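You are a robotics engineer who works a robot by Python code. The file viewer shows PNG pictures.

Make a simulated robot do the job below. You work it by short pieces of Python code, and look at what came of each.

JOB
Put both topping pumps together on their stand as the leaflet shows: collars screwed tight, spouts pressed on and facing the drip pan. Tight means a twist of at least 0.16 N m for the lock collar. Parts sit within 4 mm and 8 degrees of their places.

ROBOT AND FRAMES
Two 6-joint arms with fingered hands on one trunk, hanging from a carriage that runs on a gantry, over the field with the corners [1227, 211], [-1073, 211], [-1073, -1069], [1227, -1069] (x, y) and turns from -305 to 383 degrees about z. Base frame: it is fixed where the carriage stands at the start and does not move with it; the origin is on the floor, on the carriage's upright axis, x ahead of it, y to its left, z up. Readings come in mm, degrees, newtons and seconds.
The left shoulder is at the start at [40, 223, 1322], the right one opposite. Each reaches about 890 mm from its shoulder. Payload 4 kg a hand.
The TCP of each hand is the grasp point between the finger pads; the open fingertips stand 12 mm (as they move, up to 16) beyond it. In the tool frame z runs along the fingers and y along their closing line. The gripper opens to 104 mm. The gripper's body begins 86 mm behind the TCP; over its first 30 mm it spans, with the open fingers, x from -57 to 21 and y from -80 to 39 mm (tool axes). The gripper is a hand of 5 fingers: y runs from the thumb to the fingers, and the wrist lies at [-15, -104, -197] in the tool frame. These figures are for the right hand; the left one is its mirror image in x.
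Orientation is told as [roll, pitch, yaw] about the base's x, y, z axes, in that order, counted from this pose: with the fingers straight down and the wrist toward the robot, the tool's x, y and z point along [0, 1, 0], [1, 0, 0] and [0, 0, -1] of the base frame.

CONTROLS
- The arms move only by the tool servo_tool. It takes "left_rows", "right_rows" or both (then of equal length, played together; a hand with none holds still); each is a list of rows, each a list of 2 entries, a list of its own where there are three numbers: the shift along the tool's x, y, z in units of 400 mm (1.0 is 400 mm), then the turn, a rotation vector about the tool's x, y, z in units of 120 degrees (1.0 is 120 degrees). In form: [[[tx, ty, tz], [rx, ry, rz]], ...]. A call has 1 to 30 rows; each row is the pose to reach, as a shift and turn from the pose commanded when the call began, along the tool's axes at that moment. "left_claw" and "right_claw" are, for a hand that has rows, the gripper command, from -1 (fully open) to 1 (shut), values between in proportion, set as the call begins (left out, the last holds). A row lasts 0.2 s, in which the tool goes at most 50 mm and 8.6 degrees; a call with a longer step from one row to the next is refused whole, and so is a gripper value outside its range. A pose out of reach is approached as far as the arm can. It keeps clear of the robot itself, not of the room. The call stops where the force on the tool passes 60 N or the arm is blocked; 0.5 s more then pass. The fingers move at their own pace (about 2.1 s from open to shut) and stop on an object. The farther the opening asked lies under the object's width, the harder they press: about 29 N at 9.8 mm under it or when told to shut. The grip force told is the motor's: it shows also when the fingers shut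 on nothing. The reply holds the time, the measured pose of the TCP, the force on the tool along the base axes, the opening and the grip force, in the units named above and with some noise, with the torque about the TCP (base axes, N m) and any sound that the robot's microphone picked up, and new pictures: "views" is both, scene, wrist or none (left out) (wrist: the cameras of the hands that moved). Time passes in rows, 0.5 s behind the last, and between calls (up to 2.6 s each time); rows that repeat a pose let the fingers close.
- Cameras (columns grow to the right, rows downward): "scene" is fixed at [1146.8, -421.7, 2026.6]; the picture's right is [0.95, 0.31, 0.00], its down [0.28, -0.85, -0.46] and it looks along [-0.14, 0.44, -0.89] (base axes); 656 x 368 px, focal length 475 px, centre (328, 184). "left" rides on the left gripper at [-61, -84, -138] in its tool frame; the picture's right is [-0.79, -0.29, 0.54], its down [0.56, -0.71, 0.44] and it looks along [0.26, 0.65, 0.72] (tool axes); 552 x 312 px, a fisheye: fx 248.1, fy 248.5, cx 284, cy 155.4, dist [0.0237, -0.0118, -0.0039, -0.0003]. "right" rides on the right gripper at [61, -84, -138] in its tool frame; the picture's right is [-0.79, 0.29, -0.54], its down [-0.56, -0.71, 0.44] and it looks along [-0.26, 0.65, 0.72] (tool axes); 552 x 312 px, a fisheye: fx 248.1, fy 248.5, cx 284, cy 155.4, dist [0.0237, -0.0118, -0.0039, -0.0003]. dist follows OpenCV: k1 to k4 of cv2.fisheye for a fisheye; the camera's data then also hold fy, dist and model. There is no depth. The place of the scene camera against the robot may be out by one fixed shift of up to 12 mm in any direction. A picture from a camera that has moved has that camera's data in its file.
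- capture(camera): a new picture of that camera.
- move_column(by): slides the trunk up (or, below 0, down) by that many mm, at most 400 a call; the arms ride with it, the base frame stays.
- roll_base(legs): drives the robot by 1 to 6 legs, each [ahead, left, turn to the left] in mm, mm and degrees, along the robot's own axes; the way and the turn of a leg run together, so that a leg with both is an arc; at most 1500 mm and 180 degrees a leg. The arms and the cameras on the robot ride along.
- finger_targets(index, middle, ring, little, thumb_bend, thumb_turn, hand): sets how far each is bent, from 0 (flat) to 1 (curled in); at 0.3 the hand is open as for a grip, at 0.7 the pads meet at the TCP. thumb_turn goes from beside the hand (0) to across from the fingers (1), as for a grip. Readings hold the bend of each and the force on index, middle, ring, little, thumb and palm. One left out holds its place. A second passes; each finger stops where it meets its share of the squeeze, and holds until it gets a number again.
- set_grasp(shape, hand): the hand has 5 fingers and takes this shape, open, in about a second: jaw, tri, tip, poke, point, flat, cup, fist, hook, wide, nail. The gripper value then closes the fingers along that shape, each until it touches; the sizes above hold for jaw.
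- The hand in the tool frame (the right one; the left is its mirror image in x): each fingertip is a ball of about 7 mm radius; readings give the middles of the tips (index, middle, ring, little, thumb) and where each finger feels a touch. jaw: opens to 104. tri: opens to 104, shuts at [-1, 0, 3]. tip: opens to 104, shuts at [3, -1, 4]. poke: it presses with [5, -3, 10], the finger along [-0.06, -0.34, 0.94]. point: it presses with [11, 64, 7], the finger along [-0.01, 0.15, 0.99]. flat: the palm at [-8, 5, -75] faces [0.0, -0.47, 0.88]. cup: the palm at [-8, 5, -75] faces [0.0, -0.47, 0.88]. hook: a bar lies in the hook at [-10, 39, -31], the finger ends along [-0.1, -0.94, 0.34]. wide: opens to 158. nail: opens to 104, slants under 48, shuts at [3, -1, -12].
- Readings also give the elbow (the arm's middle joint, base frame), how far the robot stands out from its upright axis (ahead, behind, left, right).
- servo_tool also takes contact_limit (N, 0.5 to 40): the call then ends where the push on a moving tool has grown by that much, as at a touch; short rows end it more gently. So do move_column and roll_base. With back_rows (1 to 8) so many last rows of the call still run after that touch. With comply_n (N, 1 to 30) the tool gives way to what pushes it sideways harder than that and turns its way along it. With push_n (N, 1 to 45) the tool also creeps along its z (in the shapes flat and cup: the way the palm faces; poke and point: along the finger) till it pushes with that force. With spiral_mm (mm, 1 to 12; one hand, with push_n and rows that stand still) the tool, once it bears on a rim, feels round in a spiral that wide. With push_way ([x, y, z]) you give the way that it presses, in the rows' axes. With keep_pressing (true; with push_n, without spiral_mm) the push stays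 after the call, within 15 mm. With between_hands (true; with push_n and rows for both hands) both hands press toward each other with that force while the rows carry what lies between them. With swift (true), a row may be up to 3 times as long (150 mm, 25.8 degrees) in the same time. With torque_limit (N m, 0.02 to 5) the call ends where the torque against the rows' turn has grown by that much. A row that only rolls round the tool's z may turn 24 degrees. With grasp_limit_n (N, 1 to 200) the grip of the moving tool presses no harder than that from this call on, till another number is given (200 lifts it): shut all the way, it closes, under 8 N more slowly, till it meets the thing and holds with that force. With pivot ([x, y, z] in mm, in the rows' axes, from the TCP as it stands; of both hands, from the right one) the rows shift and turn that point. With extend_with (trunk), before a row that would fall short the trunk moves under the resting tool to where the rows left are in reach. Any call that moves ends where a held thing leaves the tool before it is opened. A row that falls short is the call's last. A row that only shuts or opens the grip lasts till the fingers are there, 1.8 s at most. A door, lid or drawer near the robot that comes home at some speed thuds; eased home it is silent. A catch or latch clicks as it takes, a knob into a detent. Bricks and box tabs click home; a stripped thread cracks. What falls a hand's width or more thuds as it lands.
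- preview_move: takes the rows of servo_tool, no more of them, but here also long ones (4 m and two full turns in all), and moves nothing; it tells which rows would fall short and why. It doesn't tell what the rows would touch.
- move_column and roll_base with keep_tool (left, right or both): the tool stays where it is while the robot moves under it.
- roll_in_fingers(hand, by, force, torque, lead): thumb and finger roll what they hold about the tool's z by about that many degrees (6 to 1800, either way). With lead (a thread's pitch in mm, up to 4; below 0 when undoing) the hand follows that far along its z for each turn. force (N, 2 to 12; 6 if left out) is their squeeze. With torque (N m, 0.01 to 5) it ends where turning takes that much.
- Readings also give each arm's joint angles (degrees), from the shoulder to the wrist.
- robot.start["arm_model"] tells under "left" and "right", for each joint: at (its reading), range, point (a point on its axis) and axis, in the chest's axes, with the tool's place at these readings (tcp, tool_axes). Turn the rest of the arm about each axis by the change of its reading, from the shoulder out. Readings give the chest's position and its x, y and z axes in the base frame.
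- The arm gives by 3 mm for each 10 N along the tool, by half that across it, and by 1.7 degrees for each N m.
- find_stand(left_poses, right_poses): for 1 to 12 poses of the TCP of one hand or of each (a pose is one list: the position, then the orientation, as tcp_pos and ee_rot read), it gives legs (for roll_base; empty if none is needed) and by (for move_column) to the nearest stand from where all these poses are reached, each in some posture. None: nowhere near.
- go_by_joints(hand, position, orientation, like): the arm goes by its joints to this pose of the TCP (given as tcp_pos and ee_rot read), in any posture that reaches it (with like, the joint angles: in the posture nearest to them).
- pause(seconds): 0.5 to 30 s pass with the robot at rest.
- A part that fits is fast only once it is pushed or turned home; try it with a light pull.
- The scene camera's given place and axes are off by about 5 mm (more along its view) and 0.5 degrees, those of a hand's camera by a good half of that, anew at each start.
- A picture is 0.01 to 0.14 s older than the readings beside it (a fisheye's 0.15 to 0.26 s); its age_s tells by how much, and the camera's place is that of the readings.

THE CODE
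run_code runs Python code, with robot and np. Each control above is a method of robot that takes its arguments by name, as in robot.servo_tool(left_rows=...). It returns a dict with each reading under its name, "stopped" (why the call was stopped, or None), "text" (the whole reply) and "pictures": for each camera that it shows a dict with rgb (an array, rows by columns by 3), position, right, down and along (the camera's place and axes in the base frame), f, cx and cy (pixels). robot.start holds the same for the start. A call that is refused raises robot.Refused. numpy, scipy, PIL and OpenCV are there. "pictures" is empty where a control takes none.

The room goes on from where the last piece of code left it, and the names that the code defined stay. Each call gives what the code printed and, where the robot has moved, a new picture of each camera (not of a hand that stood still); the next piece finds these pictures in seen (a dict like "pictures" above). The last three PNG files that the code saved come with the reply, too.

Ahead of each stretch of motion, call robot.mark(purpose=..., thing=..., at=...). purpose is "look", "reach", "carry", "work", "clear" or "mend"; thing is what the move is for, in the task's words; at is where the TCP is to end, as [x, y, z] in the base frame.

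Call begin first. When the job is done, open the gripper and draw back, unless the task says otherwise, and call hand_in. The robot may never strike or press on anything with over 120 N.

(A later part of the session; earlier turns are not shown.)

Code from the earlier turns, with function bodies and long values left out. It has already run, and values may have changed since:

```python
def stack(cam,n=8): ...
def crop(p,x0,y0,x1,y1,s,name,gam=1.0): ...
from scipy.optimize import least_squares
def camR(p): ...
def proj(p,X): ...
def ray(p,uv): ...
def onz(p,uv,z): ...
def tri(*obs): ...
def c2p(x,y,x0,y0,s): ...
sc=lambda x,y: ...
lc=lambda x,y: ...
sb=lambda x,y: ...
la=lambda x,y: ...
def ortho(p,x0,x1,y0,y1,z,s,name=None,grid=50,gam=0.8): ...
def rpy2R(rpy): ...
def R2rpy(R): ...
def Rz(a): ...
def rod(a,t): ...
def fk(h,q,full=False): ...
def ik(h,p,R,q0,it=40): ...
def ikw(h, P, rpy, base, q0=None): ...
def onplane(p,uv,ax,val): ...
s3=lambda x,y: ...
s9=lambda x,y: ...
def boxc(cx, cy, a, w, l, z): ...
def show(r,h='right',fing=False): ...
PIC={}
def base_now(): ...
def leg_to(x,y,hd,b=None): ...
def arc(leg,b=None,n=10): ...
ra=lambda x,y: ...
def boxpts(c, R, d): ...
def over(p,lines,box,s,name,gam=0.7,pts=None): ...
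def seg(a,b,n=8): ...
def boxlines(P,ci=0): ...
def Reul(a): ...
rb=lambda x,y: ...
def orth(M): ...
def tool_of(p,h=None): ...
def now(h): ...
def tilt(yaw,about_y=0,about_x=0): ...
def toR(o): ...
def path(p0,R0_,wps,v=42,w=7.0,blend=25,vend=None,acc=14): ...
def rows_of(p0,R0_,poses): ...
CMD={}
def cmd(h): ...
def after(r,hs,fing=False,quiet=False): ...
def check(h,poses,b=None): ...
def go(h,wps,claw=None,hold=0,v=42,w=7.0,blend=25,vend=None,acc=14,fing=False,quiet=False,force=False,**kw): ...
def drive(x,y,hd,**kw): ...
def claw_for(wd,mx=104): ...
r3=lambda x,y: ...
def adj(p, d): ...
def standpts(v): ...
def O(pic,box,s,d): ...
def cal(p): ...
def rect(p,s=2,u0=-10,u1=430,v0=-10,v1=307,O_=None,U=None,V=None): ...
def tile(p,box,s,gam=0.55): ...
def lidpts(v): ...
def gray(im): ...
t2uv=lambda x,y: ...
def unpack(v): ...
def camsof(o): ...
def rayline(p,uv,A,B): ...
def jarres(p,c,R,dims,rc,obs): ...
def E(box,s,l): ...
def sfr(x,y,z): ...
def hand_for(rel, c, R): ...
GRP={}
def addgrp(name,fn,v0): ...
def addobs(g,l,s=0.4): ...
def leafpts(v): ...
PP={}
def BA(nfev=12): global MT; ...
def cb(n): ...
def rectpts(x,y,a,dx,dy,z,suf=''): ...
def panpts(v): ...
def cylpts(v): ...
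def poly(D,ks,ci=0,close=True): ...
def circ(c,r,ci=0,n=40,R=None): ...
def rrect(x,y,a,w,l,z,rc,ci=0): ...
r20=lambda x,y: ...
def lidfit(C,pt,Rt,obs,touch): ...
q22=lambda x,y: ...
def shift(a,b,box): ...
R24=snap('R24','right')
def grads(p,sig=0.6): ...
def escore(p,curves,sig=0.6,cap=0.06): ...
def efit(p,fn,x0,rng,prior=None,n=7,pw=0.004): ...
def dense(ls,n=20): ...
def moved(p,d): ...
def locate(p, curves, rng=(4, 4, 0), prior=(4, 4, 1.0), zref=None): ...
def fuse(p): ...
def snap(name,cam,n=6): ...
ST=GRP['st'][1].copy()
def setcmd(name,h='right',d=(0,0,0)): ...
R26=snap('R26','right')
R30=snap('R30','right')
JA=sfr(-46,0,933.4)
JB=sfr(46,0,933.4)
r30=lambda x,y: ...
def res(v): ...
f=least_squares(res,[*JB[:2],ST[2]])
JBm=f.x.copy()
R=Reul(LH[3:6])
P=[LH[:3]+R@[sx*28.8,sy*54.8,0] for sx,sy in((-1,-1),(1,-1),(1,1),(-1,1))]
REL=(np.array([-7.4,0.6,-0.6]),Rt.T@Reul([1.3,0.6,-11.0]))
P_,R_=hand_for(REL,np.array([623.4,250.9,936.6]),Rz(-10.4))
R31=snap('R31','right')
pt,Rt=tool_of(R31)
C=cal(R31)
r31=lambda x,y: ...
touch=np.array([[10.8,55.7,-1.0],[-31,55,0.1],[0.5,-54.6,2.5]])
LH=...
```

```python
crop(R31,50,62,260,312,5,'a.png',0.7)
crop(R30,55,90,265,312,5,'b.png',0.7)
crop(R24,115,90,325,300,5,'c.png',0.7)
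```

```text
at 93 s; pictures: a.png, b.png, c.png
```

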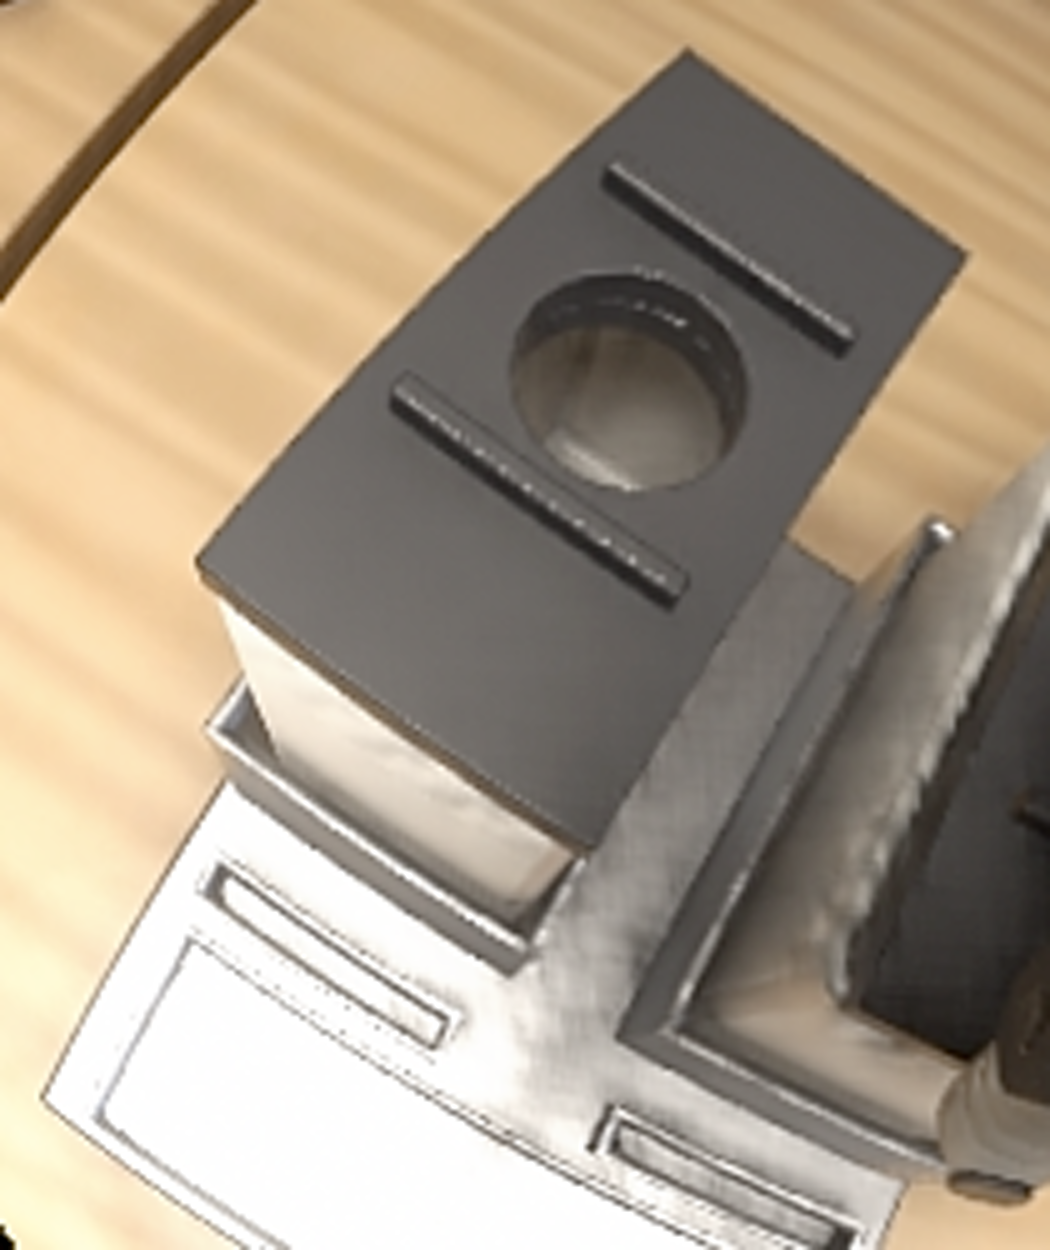

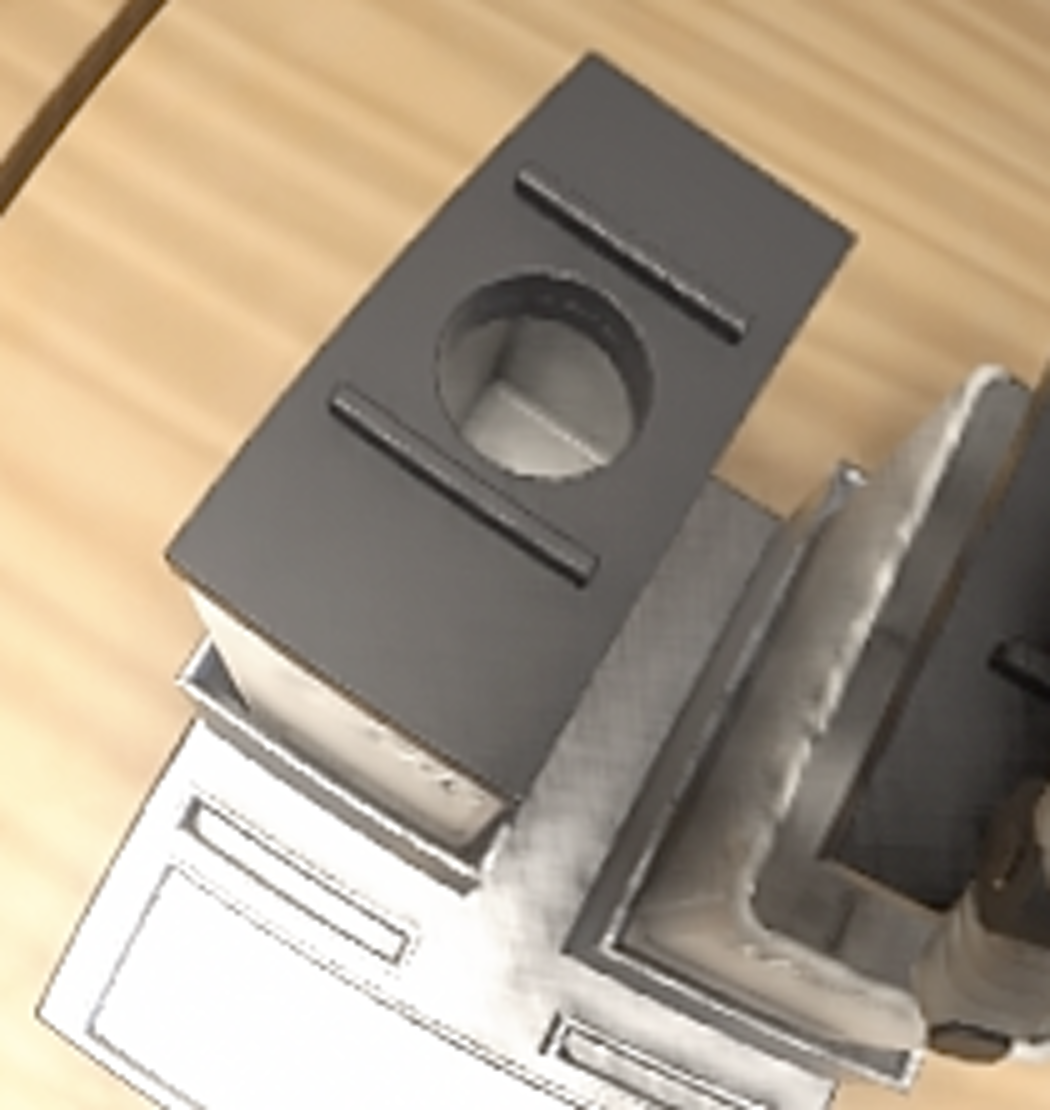

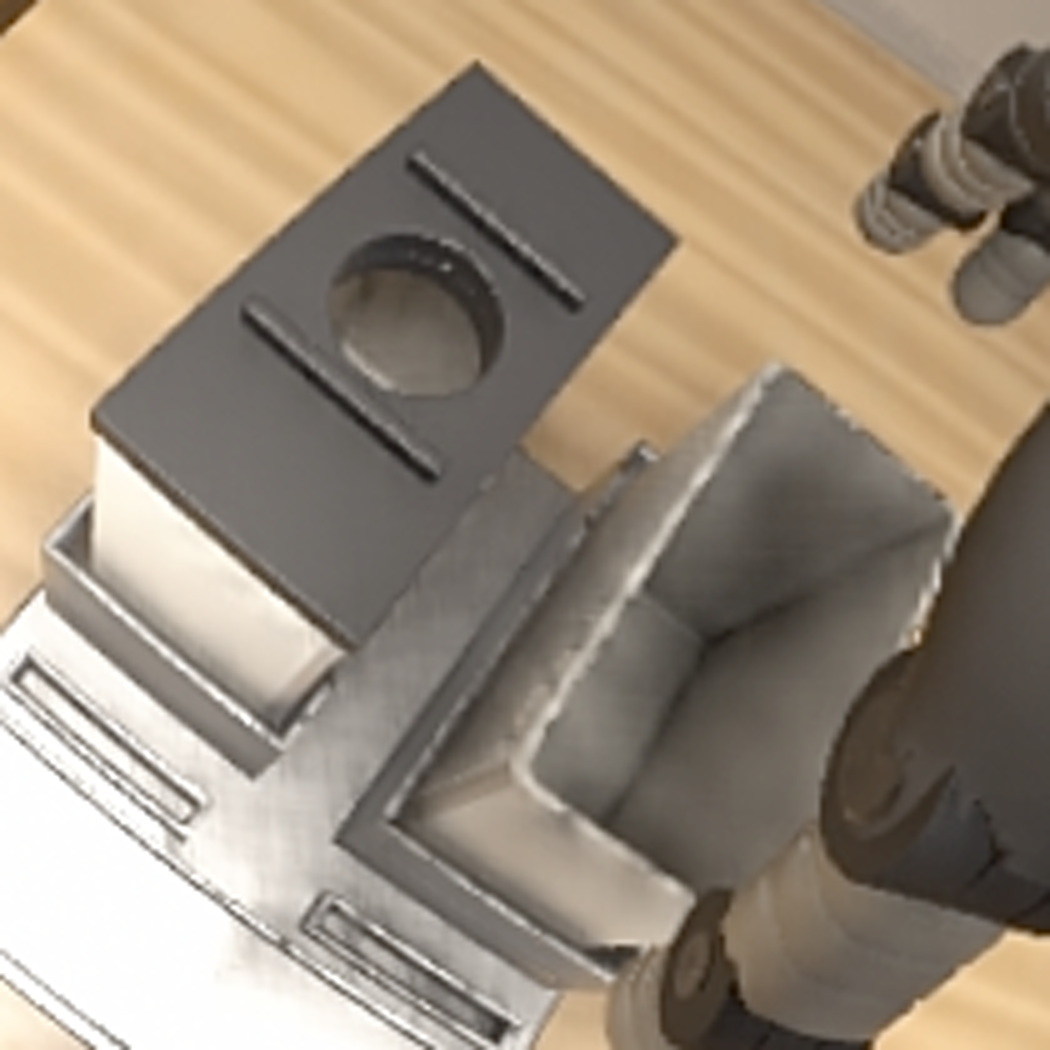

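```python
addobs('st',O('R31',(50,62),5,dict(FL=(42,1099),AFL=(204,728),AFR=(529,952),AFRb=(513,976),BFL=(668,1036),BFLb=(616,1036),BBL=(932,515),AFLb=(229,780))),0.5)
addobs('st',O('R30',(55,90),5,dict(FL=(35,1014),AFL=(176,682),AFR=(480,877),AFRb=(469,895),BFL=(602,947),BFLb=(562,952),BBL=(846,461),BFR=(909,1088))),0.5)
def lidApts(v): return rectpts(v[0],v[1],v[2],v[4],v[5],v[3])
addgrp('LA',lidApts,[532,266,-10,940,57.6,109.7])
addobs('LA',O('R31',(50,62),5,dict(BL=(688,47),BR=(971,255),FR=(591,846),FL=(197,558))))
addobs('LA',O('R30',(55,90),5,dict(BL=(591,50),BR=(859,236),FR=(520,798),FL=(166,554))))
addobs('LA',O('R24',(115,90),5,dict(BL=(477,59),BR=(681,239),FR=(358,642),FL=(91,413))))
addobs('LA',O('R23',(150,140),7,dict(BL=(872,63),FL=(463,940),FR=(992,1174))))
addobs('LA',O('S23' if False else 'S23',(165,70),6,dict(BL=(1368-1140,47),BR=(1458-1140,86),FR=(1323-1140,247),FL=(1227-1140,202))),0.6)
sd=BA(); print(GRP['LA'][1],sd['LA']); print(GRP['st'][1]); print({n:np.round(camR(PIC[n]).T@PP[n][:3],1).tolist() for n in ('R23','R24','R30','R31')})
ST=GRP['st'][1].copy()
ro=[('R24',(115,90),5,[('FL','BL',(750,387)),('FL','BL',(640,560)),('FL','BL',(525,735)),('FL','FR',(550,808)),('FL','FR',(670,897)),('BL','BR',(815,381)),('BL','BR',(935,485)),('FR','BR',(948,560)),('FR','BR',(925,635))]),
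    ('R30',(100,100),5,[('FL','BL',(735,358)),('FL','BL',(628,578)),('FL','BL',(520,800)),('FL','FR',(540,903)),('FL','FR',(670,965)),('BL','BR',(790,322)),('FR','BR',(853,965))]),
    ('R31',(200,125),8,[('FL','BL',(520,195)),('FL','BL',(370,480)),('FL','BL',(140,985))]),
    ('R15',(185,115),6,[('FL','FR',(1270-900,440)),('FL','FR',(1140-900,620)),('FR','BR',(1150-900,705)),('FR','BR',(1260-900,790)),('FL','BL',(1370-900,412)),('FL','BL',(1560-900,575))])]
def res(v):
    P=rectpts(v[0],v[1],v[2],v[4],v[5],v[3]); out=[]
    for n,bx,s,l in ro:
        C=cb(n); out+=[rayline(C,c2p(*u,*bx,s),P[a],P[b])*(0.5 if n=='R15' else 1) for a,b,u in l]
    return np.r_[out,(v[4]-57.9)/0.7,(v[5]-110)/0.7]
f=least_squares(res,[*JB[:2],ST[2],935,58,110]); print('rim B',f.x,f.fun); JBm=f.x.copy()
pt,Rt=setcmd('R31'); LH=lidfit(cb('R31'),pt,Rt,[('BL',r31(560,170)),('FL',r31(262,808)),('FR',r31(650,983)),('BLBR',r31(765,322)),('FRBR',r31(692,850))],touch); print(pt)
```

```text
mount [-0.57  2.74  1.03 -0.   -0.03 -0.04] [0.6  0.48 0.75 0.07 0.06 0.06] | bad: {('st', 'L0'): np.float64(4.1), ('lid', 'R1'): np.float64(3.8), ('st', 'R31'): np.float64(4.1)}
[534.22 267.35 -10.37 940.36  57.26 109.56] [0.38 0.49 0.1  1.1  0.26 0.47]
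[577.11 258.36  -9.85  92.08  66.97 118.8  866.84 816.27 166.81 138.69  62.89]
{'R23': [0.5, -2.2, -0.4], 'R24': [0.1, 0.5, -0.1], 'R30': [-1.5, -0.4, -0.0], 'R31': [0.6, 1.2, -0.1]}
rim B [621.15 250.22 -10.11 935.27  57.94 109.84] [ 0.32 -0.39 -0.3   0.51 -0.38 -0.02 -0.39  0.94 -1.22 -0.42 -0.35  0.19 -0.14 -0.32 -0.02  0.24  0.07  0.82 -0.12  0.78  0.56 -0.   -0.08  0.42  0.23  0.05
 -0.23]
[624.42 250.19 947.53   0.68  -0.63 -10.22] [-0.24 -0.92  0.25 -0.39  0.11  1.91 -0.57 -0.16 -0.14 -0.64  0.42  1.86  1.07  0.68]
[615.81 250.93 949.08]
at 93 s; pictures: none, as the robot has not moved
```

```python
r=go('right',[(pt+[-3.0,0.1,0.6],None),(pt+[-3.0,0.1,-11],None)],v=3,acc=3,vend=3,blend=0.5,contact_limit=3,fing=True)
R32=snap('R32','right')
over(cal(R32),rrect(*JBm[:3],58,110,JBm[3],6),(170,100,390,312),5,'c.png');
```

```text
t=94.7 stop=stopped in row 4 (right hand): the force on the tool changed by as much as was asked; the commanded pose now lies on the row's line, as far along as the tool got base=[186.3, -275.9, 89.2] chest z=1322
 right p=[611.9, 250.3, 947.5] rot=[-0.4, 0.3, 80.1] F=[-0.3, -0.1, 1.1] T=[-0.09, 0.05, -0.01] w=99.2 g=8.0 q=[12.3, 26.1, 0.0, 104.9, 18.3, -80.2, 14.7]
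  tips=[[11.1, 61.5, 2.2], [-10.1, 60.4, 2.9], [-31.4, 60.2, -0.8], [-54.2, 50.1, -16.4], [1.2, -61.2, 0.2]] ff=[3.9, 2.4, 1.7, 0.0, 8.2, 0.0] bend=[0.29, 0.29, 0.3, 0.35, 0.34, 0.97]
  >> right_touch: [[11.5, 54.6, -1.1], [-9.6, 54.8, 4.0], [-31.2, 54.4, -0.1], -, [1.0, -55.5, 1.2]] | right joints allow a turn about the tool's z of: [100.0, -100.0] | stopped in row 4 (right hand): the force on the tool changed by as much as was asked; the commanded pose now lies on the row's line, as far along as the tool got
  now right [611.92 250.13 947.81] [-0.41  0.29 80.16] cmd None
at 95 s; pictures: scene, right, c.png
```

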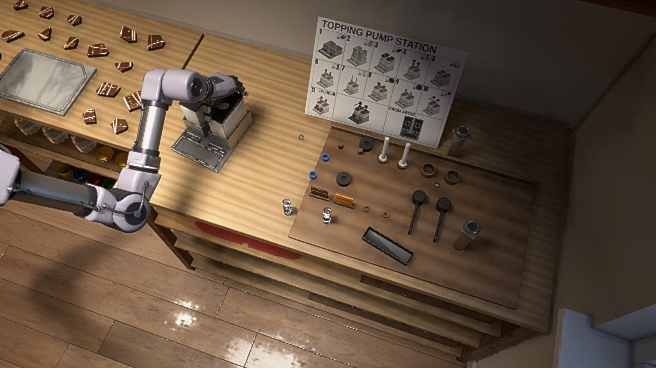

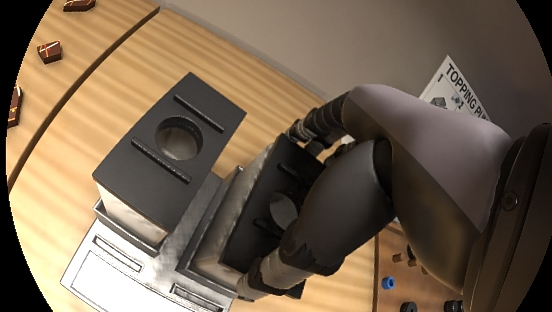

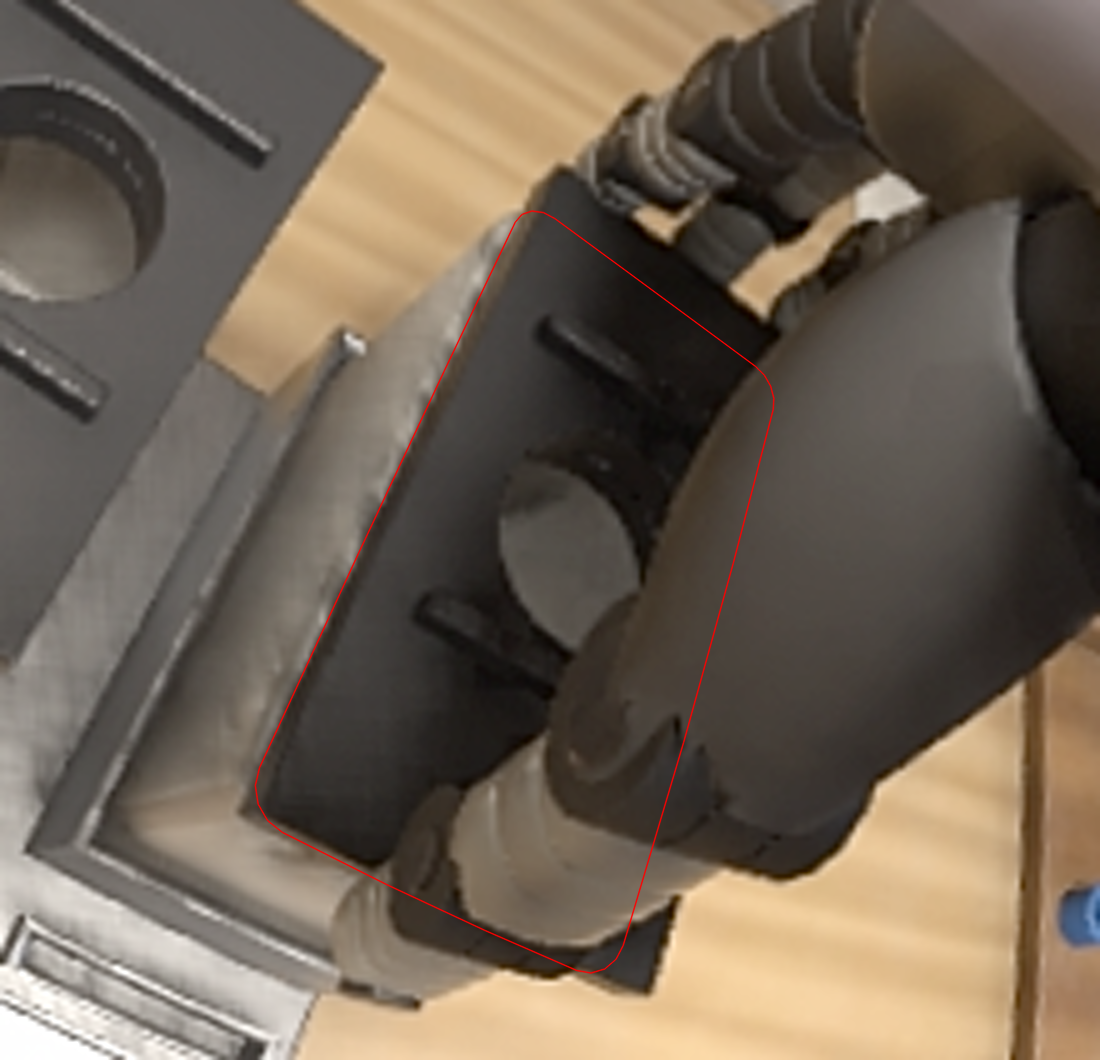

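```python
LA=GRP['LA'][1]; lidA=poly(lidApts(LA),['FL','FR','BR','BL'])+circ([LA[0],LA[1],LA[3]],15.7)
C=locate(R32,lidA,rng=(2,2,2),prior=(3,3,3)); Rt=tool_of(R32)[1]
touch=np.array([[11.5,54.6,-1.1],[-31.2,54.4,-0.1],[1,-55.5,1.2]])
LH=lidfit(C,C['tcp'],Rt,[('BL',r31(563,168)),('FL',r31(258,806)),('FR',r31(652,983)),('BLBR',r31(775,328)),('FRBR',r31(680,900))],touch)
D=standpts(ST); wl=[(seg(D[n+a],D[n+b]),1) for n in 'AB' for a,b in (('FL','FR'),('FR','BR'),('BR','BL'),('BL','FL'))]
over(C,rrect(*JBm[:3],58,110,JBm[3],6)+wl[4:],(170,125,310,300),7,'a.png',0.55);
crop(R32,170,125,310,300,7,'b.png',0.55)
```

```text
located by [ 1.82  2.89 -2.7 ] score 0.59 tcp [613.72 253.1  944.96]
[621.79 252.12 944.55   0.27  -0.73 -10.56] [-0.86 -0.76  0.74 -0.64 -0.12  2.81 -0.76 -0.34 -1.05 -0.74  1.03  1.44  0.61  0.58]
at 95 s; pictures: a.png, b.png
```

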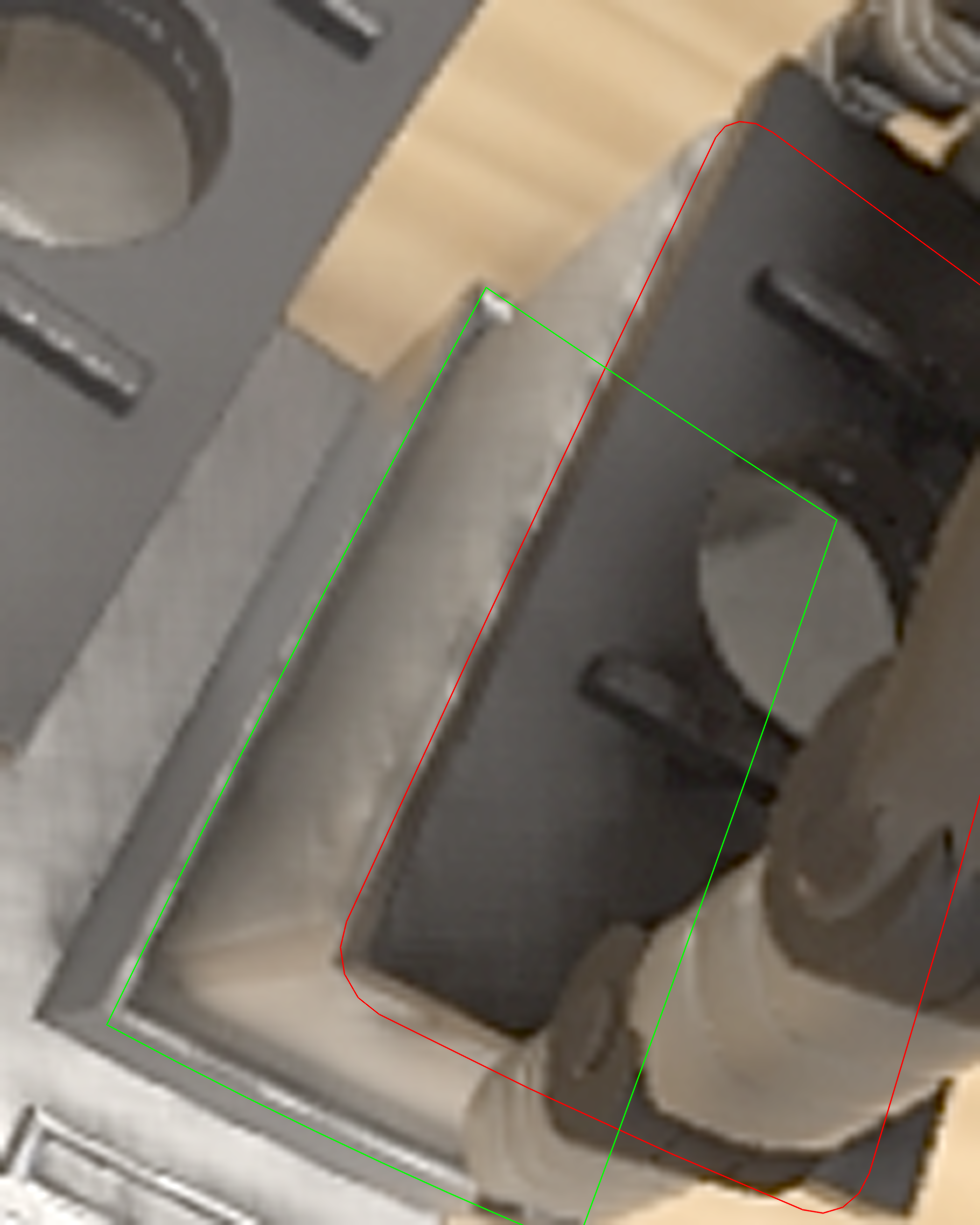

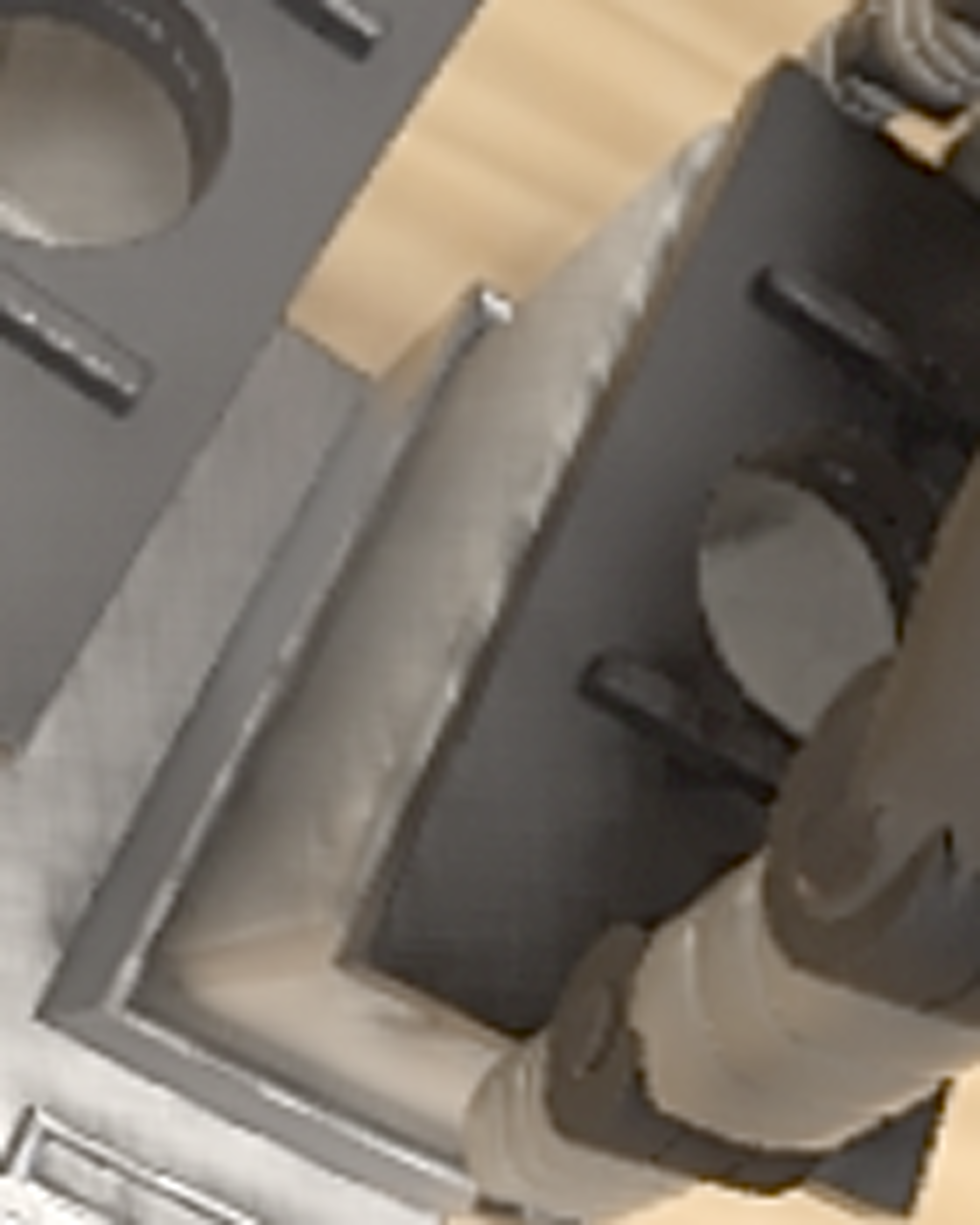

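```python
pt,Rt=tool_of(R32); CMD['right']=(pt,Rt)
r=go('right',[(pt+[0.9,1.6,0.6],None),(pt+[0.9,1.6,-10],None)],v=2.5,acc=2.5,vend=2.5,blend=0.3,contact_limit=3,fing=True)
R33=snap('R33','right')
crop(R33,170,125,310,300,7,'b.png',0.55)
```

```text
t=96.6 stop=stopped in row 6 (right hand): the force on the tool changed by as much as was asked; the commanded pose now lies on the row's line, as far along as the tool got base=[186.3, -275.9, 89.2] chest z=1322
 right p=[614.9, 253.8, 941.1] rot=[-0.4, 0.2, 80.1] F=[-0.1, -0.5, 0.8] T=[-0.05, 0.09, -0.01] w=98.1 g=6.3 q=[12.2, 25.7, 0.0, 103.7, 18.0, -79.0, 14.3]
  tips=[[11.1, 61.5, 2.2], [-9.9, 59.5, 4.5], [-31.4, 60.2, -0.8], [-54.2, 50.1, -16.4], [0.1, -60.9, 0.9]] ff=[3.6, 2.2, 1.0, 0.0, 6.9, 0.0] bend=[0.28, 0.29, 0.29, 0.35, 0.34, 0.97]
  >> right_touch: [[10.3, 55.0, 0.0], [-10.1, 55.2, 3.8], [-31.7, 54.8, 0.0], -, [-0.1, -54.9, 1.3]] | right joints allow a turn about the tool's z of: [110.0, -100.0] | stopped in row 6 (right hand): the force on the tool changed by as much as was asked; the commanded pose now lies on the row's line, as far along as the tool got
  now right [613.51 252.51 941.  ] [-0.34  0.18 80.07] cmd None
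at 97 s; pictures: scene, right, b.png
```

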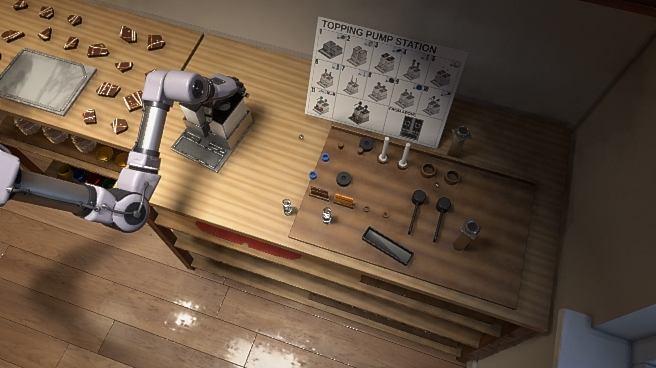

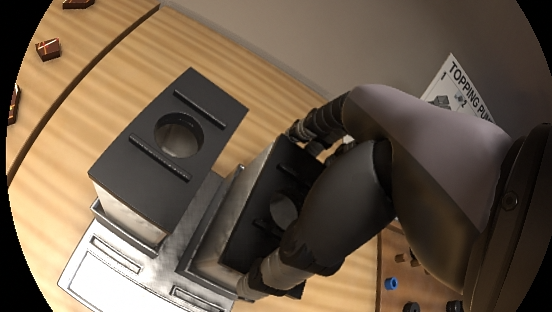

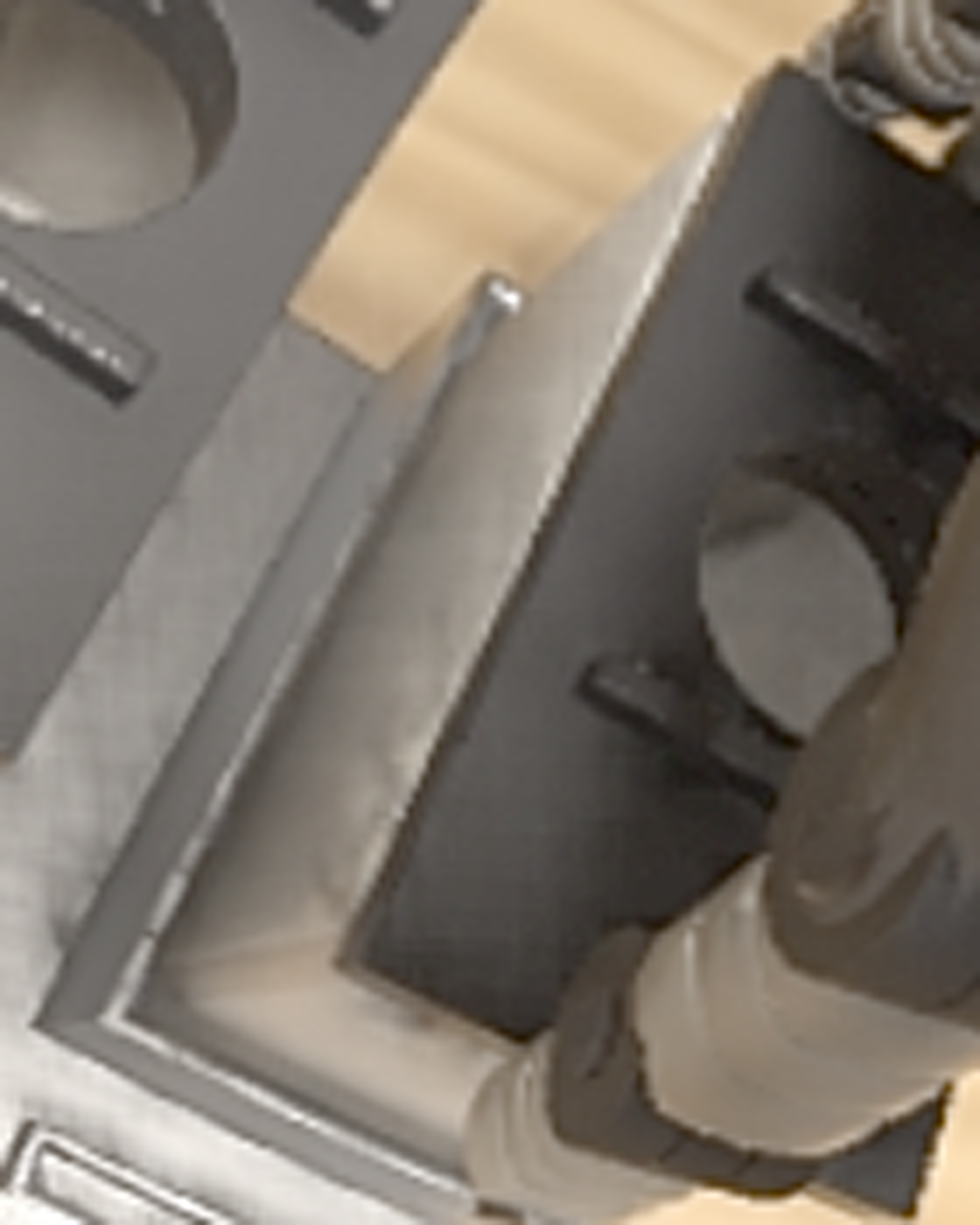

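```python
p,Rr=cmd('right')
robot.mark(purpose='clear',thing='lid',at=[600,235,1005])
r=go('right',[],hold=1,claw=claw_for(120,158),grasp_limit_n=200,quiet=True)
r=go('right',[(p+[0,0,25],None),([598,240,1005],tilt(87.5))],blend=15)
R34=snap('R34','right'); S34=snap('S34','scene')
robot.mark(purpose='reach',thing='pump cylinder',at=[1347.6,107.7,948])
b=base_now(); p=np.array(r['right_tcp_pos'])
r=robot.set_grasp(shape='tri',hand='right'); show(r,fing=True)
r=drive(b[0]+1352-p[0],b[1]+108-p[1],b[2])
R35=snap('R35','right'); print(tool_of(R35)[0],R2rpy(tool_of(R35)[1]))
crop(R34,115,90,325,312,5,'a.png',0.7)
crop(R35,150,130,350,312,6,'b.png',0.55)
```

```text
t=99.6 stop=None base=[186.3, -275.9, 89.2] chest z=1322
 right p=[598.5, 239.2, 1004.0] rot=[0.0, 0.2, 87.7] F=[-0.7, 0.5, 0.4] T=[-0.02, 0.01, -0.02] w=120.5 g=0.1 q=[13.5, 31.7, 0.0, 113.5, 28.0, -87.3, 13.4]
  >> right joints allow a turn about the tool's z of: [90.0, -90.0]
  now right [ 599.35  239.19 1003.71] [-0.07  0.18 87.58] cmd [ 598.  240. 1005.]
t=100.5 stop=None base=[186.3, -275.9, 89.2] chest z=1322
 right p=[598.5, 239.2, 1003.8] rot=[0.0, 0.1, 87.6] F=[0.2, -0.6, 0.1] T=[0.03, -0.01, 0.01] w=96.1 g=0.1 q=[13.5, 31.8, 0.0, 113.5, 28.0, -87.2, 13.5]
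  tips=[[11.7, 59.4, 2.7], [-10.0, 59.3, 4.4], [-26.2, -6.9, -52.8], [-42.1, -9.9, -57.0], [1.4, -58.4, 2.1]] ff=[0.1, 0.0, 0.1, 0.1, 0.1, 0.1] bend=[0.31, 0.3, 0.93, 0.93, 0.34, 0.97]
t=104.9 stop=None base=[944.3, -405.9, 89.1] chest z=1322
 right p=[1349.9, 106.9, 1003.6] rot=[0.1, 0.0, 87.5] F=[0.3, 1.1, -0.4] T=[0.02, 0.0, -0.03] w=95.5 g=0.0 q=[13.7, 31.7, 0.0, 113.4, 28.0, -87.3, 13.4]
[1350.98  106.96 1004.26] [ 0.07  0.05 87.45]
at 106 s; pictures: scene, right, left, a.png, b.png
```

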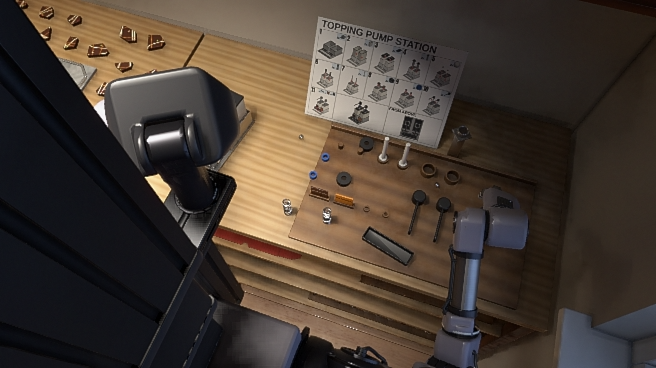

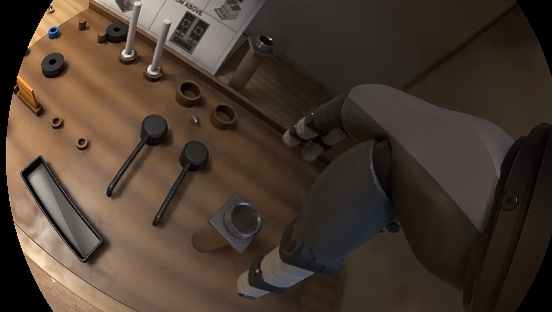

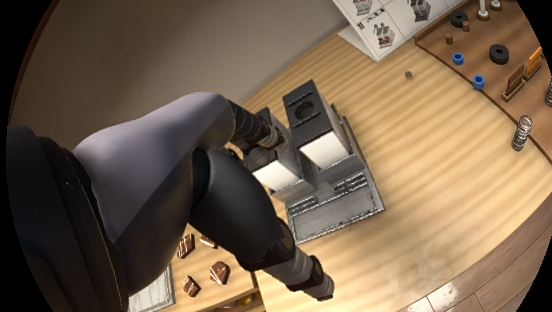

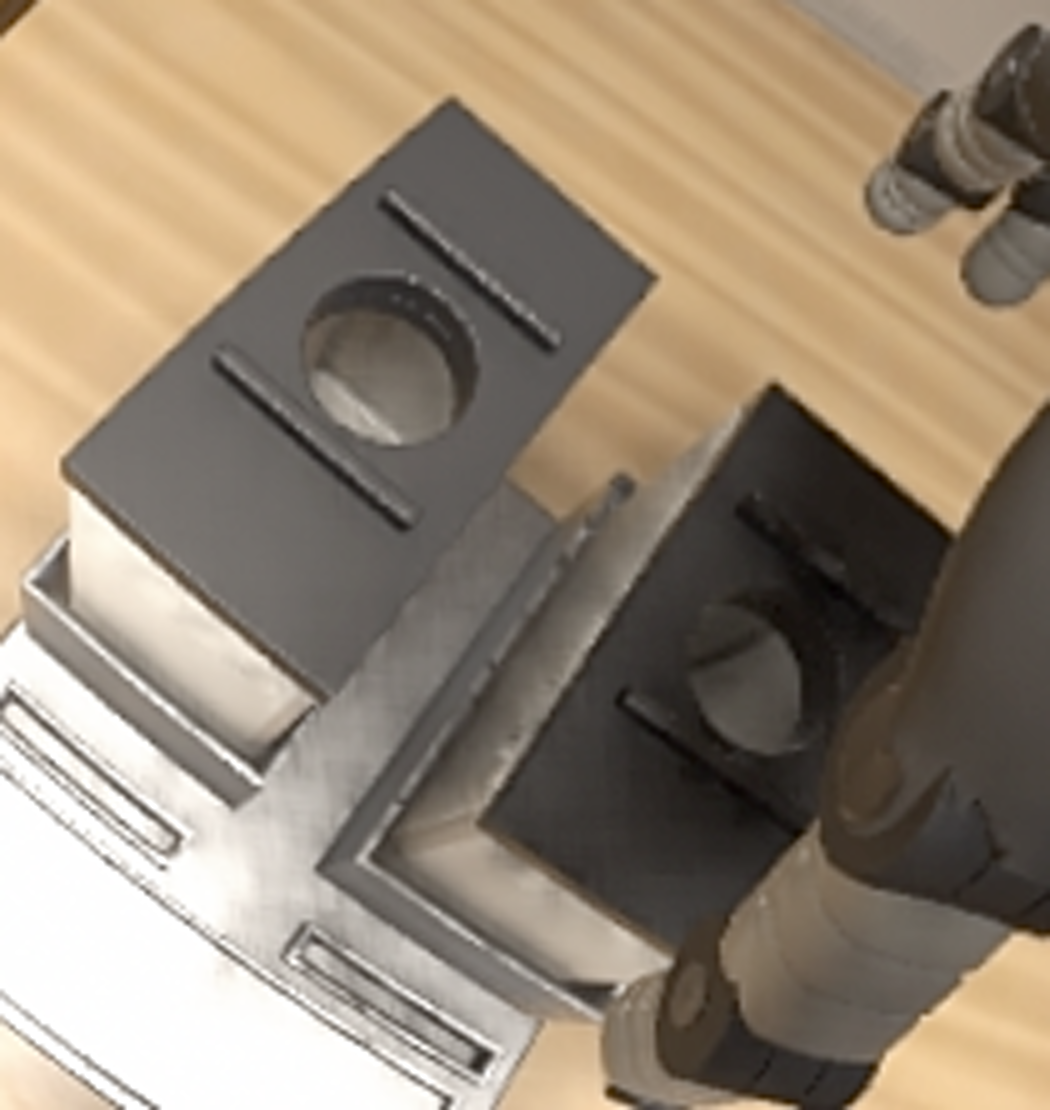

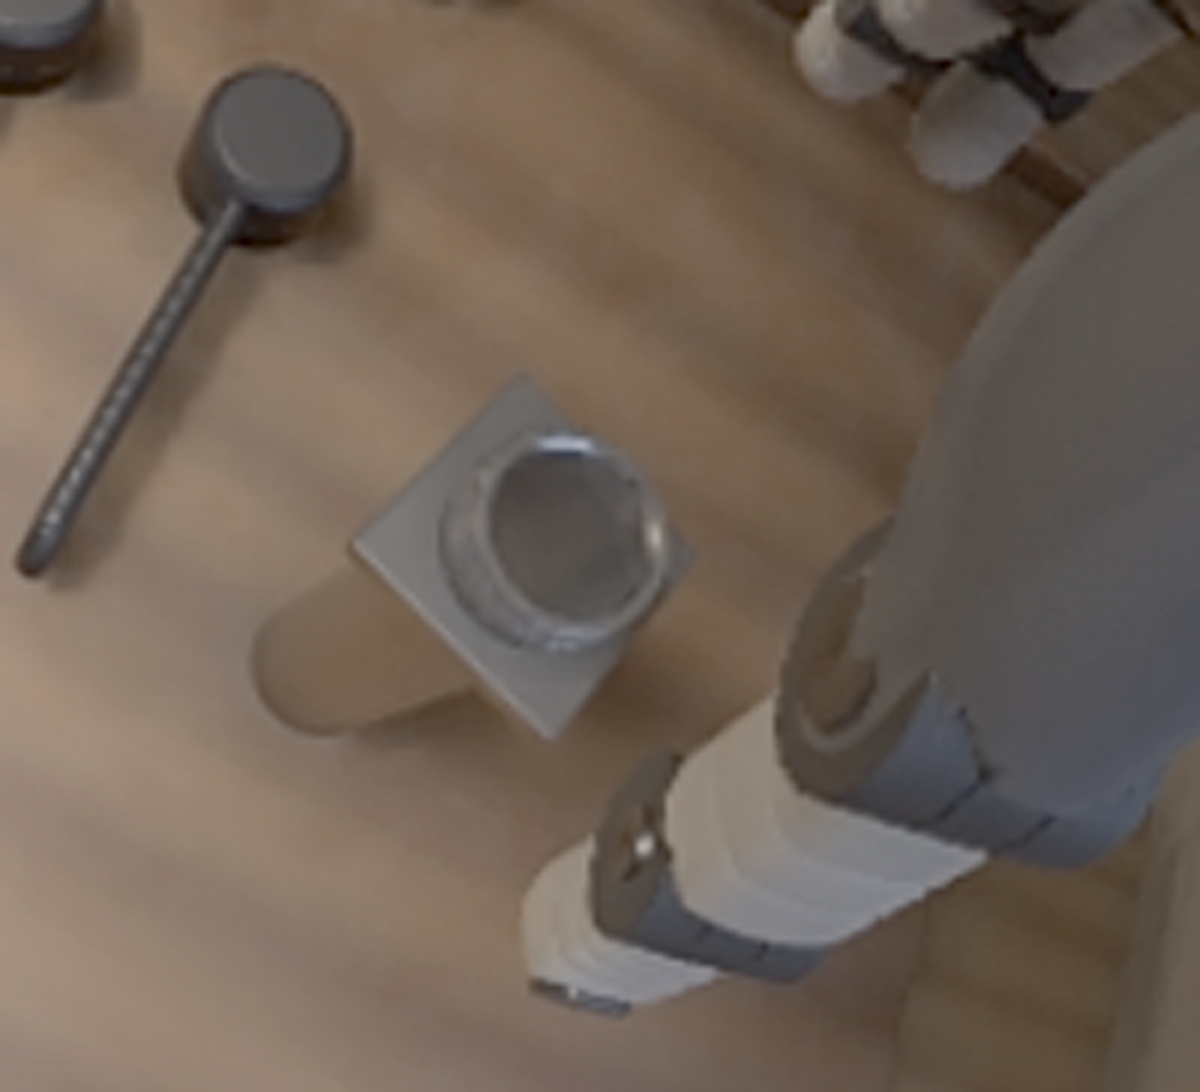

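```python
addobs('c2',O('R35',(150,130),6,dict(FL=(353,543),BL=(523,370),BR=(697,549),FR=(555,736),T=(570,535))))
addobs('st',O('R34',(115,90),5,dict(AFL=(22,580),AFR=(265,784),AFRb=(233,811),BFL=(357,859),BFLb=(315,871),BBL=(621,470))),0.5)
addobs('LA',O('R34',(115,90),5,dict(BL=(452,95),BR=(659,277),FR=(332,698),FL=(62,462))))
addgrp('LB',lambda v:rectpts(v[0],v[1],v[2],57.4,109.6,v[3]),[622,251,-10,940])
addobs('LB',O('R34',(115,90),5,dict(BL=(775,380),FL=(484,820),C=(763,674)))+O('R33',(170,125),7,dict(BL=(787,62),FL=(352,957),FR=(912,1205))))
addobs('LA',O('R33',(170,100),5,dict(BR=(392,47))),1.0)
addobs('st',O('R33',(170,125),7,dict(BFL=(108,1020),BFLb=(30,1027),BBL=(497,272))),0.5)
sd=BA()
for g in ('c2','LA','LB'): print(g,GRP[g][1],sd[g])
c2=GRP['c2'][1]
for nm in ('R26','R35','R25','R10'):
    C=cb(nm)
    if nm=='R26': C=locate(R26,poly(cylpts(c2),['BL','FL','FR','BR'],close=False),rng=(1.5,1.5,1.5),prior=(2,2,2)); C26=C
    x,s=efit(C,lambda x:dense(circ([x[0],x[1],c2[5]],x[2])),[c2[0],c2[1],12.8],[1,1,0.8]); print(nm,'bore',x,s)
def cylsil(C,c0,c1,r,ci=0):
    c0=np.array(c0,float); c1=np.array(c1,float); a=(c1-c0)/np.linalg.norm(c1-c0); v=C['position']-c0; v=v-a*(v@a); d=np.linalg.norm(v); v/=d; n=np.cross(a,v)
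    s=r/d; return [(seg(c0+r*(s*v+sg*np.sqrt(1-s*s)*n),c1+r*(s*v+sg*np.sqrt(1-s*s)*n)),ci) for sg in (1,-1)]
def cylmodel(C,x,y,a,zf):
    return poly(rectpts(x,y,a,40.7,40.7,zf),['FL','FR','BR','BL'],1)+circ([x,y,zf+14.4],12.8)+circ([x,y,zf+14.4],15.3)+circ([x,y,zf],15.3,2)+circ([x,y,zf-121.2],14.5,2)+cylsil(C,[x,y,zf-121],[x,y,zf-4],14.5,2)
over(C26,cylmodel(C26,*c2[:3],c2[4]),(130,0,380,240),4,'a.png',0.55); over(cb('R35'),cylmodel(cb('R35'),*c2[:3],c2[4]),(180,180,280,265),10,'b.png',0.55);
print(setcmd('R35')[0])
```

```text
mount [-0.57  2.77  1.02  0.01 -0.02 -0.04] [0.6  0.46 0.74 0.06 0.06 0.06] | bad: {('st', 'L0'): np.float64(4.2), ('lid', 'R1'): np.float64(3.8), ('st', 'R31'): np.float64(4.1), ('LB', 'R33'): np.float64(4.2)}
c2 [1347.62  107.75  -18.52   40.58  936.81  950.7 ] [0.36 0.37 0.19 0.16 1.08 1.11]
LA [534.15 267.44 -10.28 940.32  57.34 109.74] [0.35 0.48 0.1  1.09 0.25 0.45]
LB [622.1  250.91 -10.59 940.46] [0.44 0.49 0.19 1.14]
located by [-1.39 -1.32  0.62] score 0.40 tcp [1408.68  136.38  838.89]
R26 bore [1347.38  106.53   11.89] 0.4442871287916803
R35 bore [1347.77  106.96   12.81] 0.4432762343920428
R25 bore [1347.68  107.81   13.05] 0.5551821299202759
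R10 bore [1347.67  107.32   12.82] 0.7682232148918209
[1350.69  106.67 1004.54]
at 106 s; pictures: a.png, b.png
```

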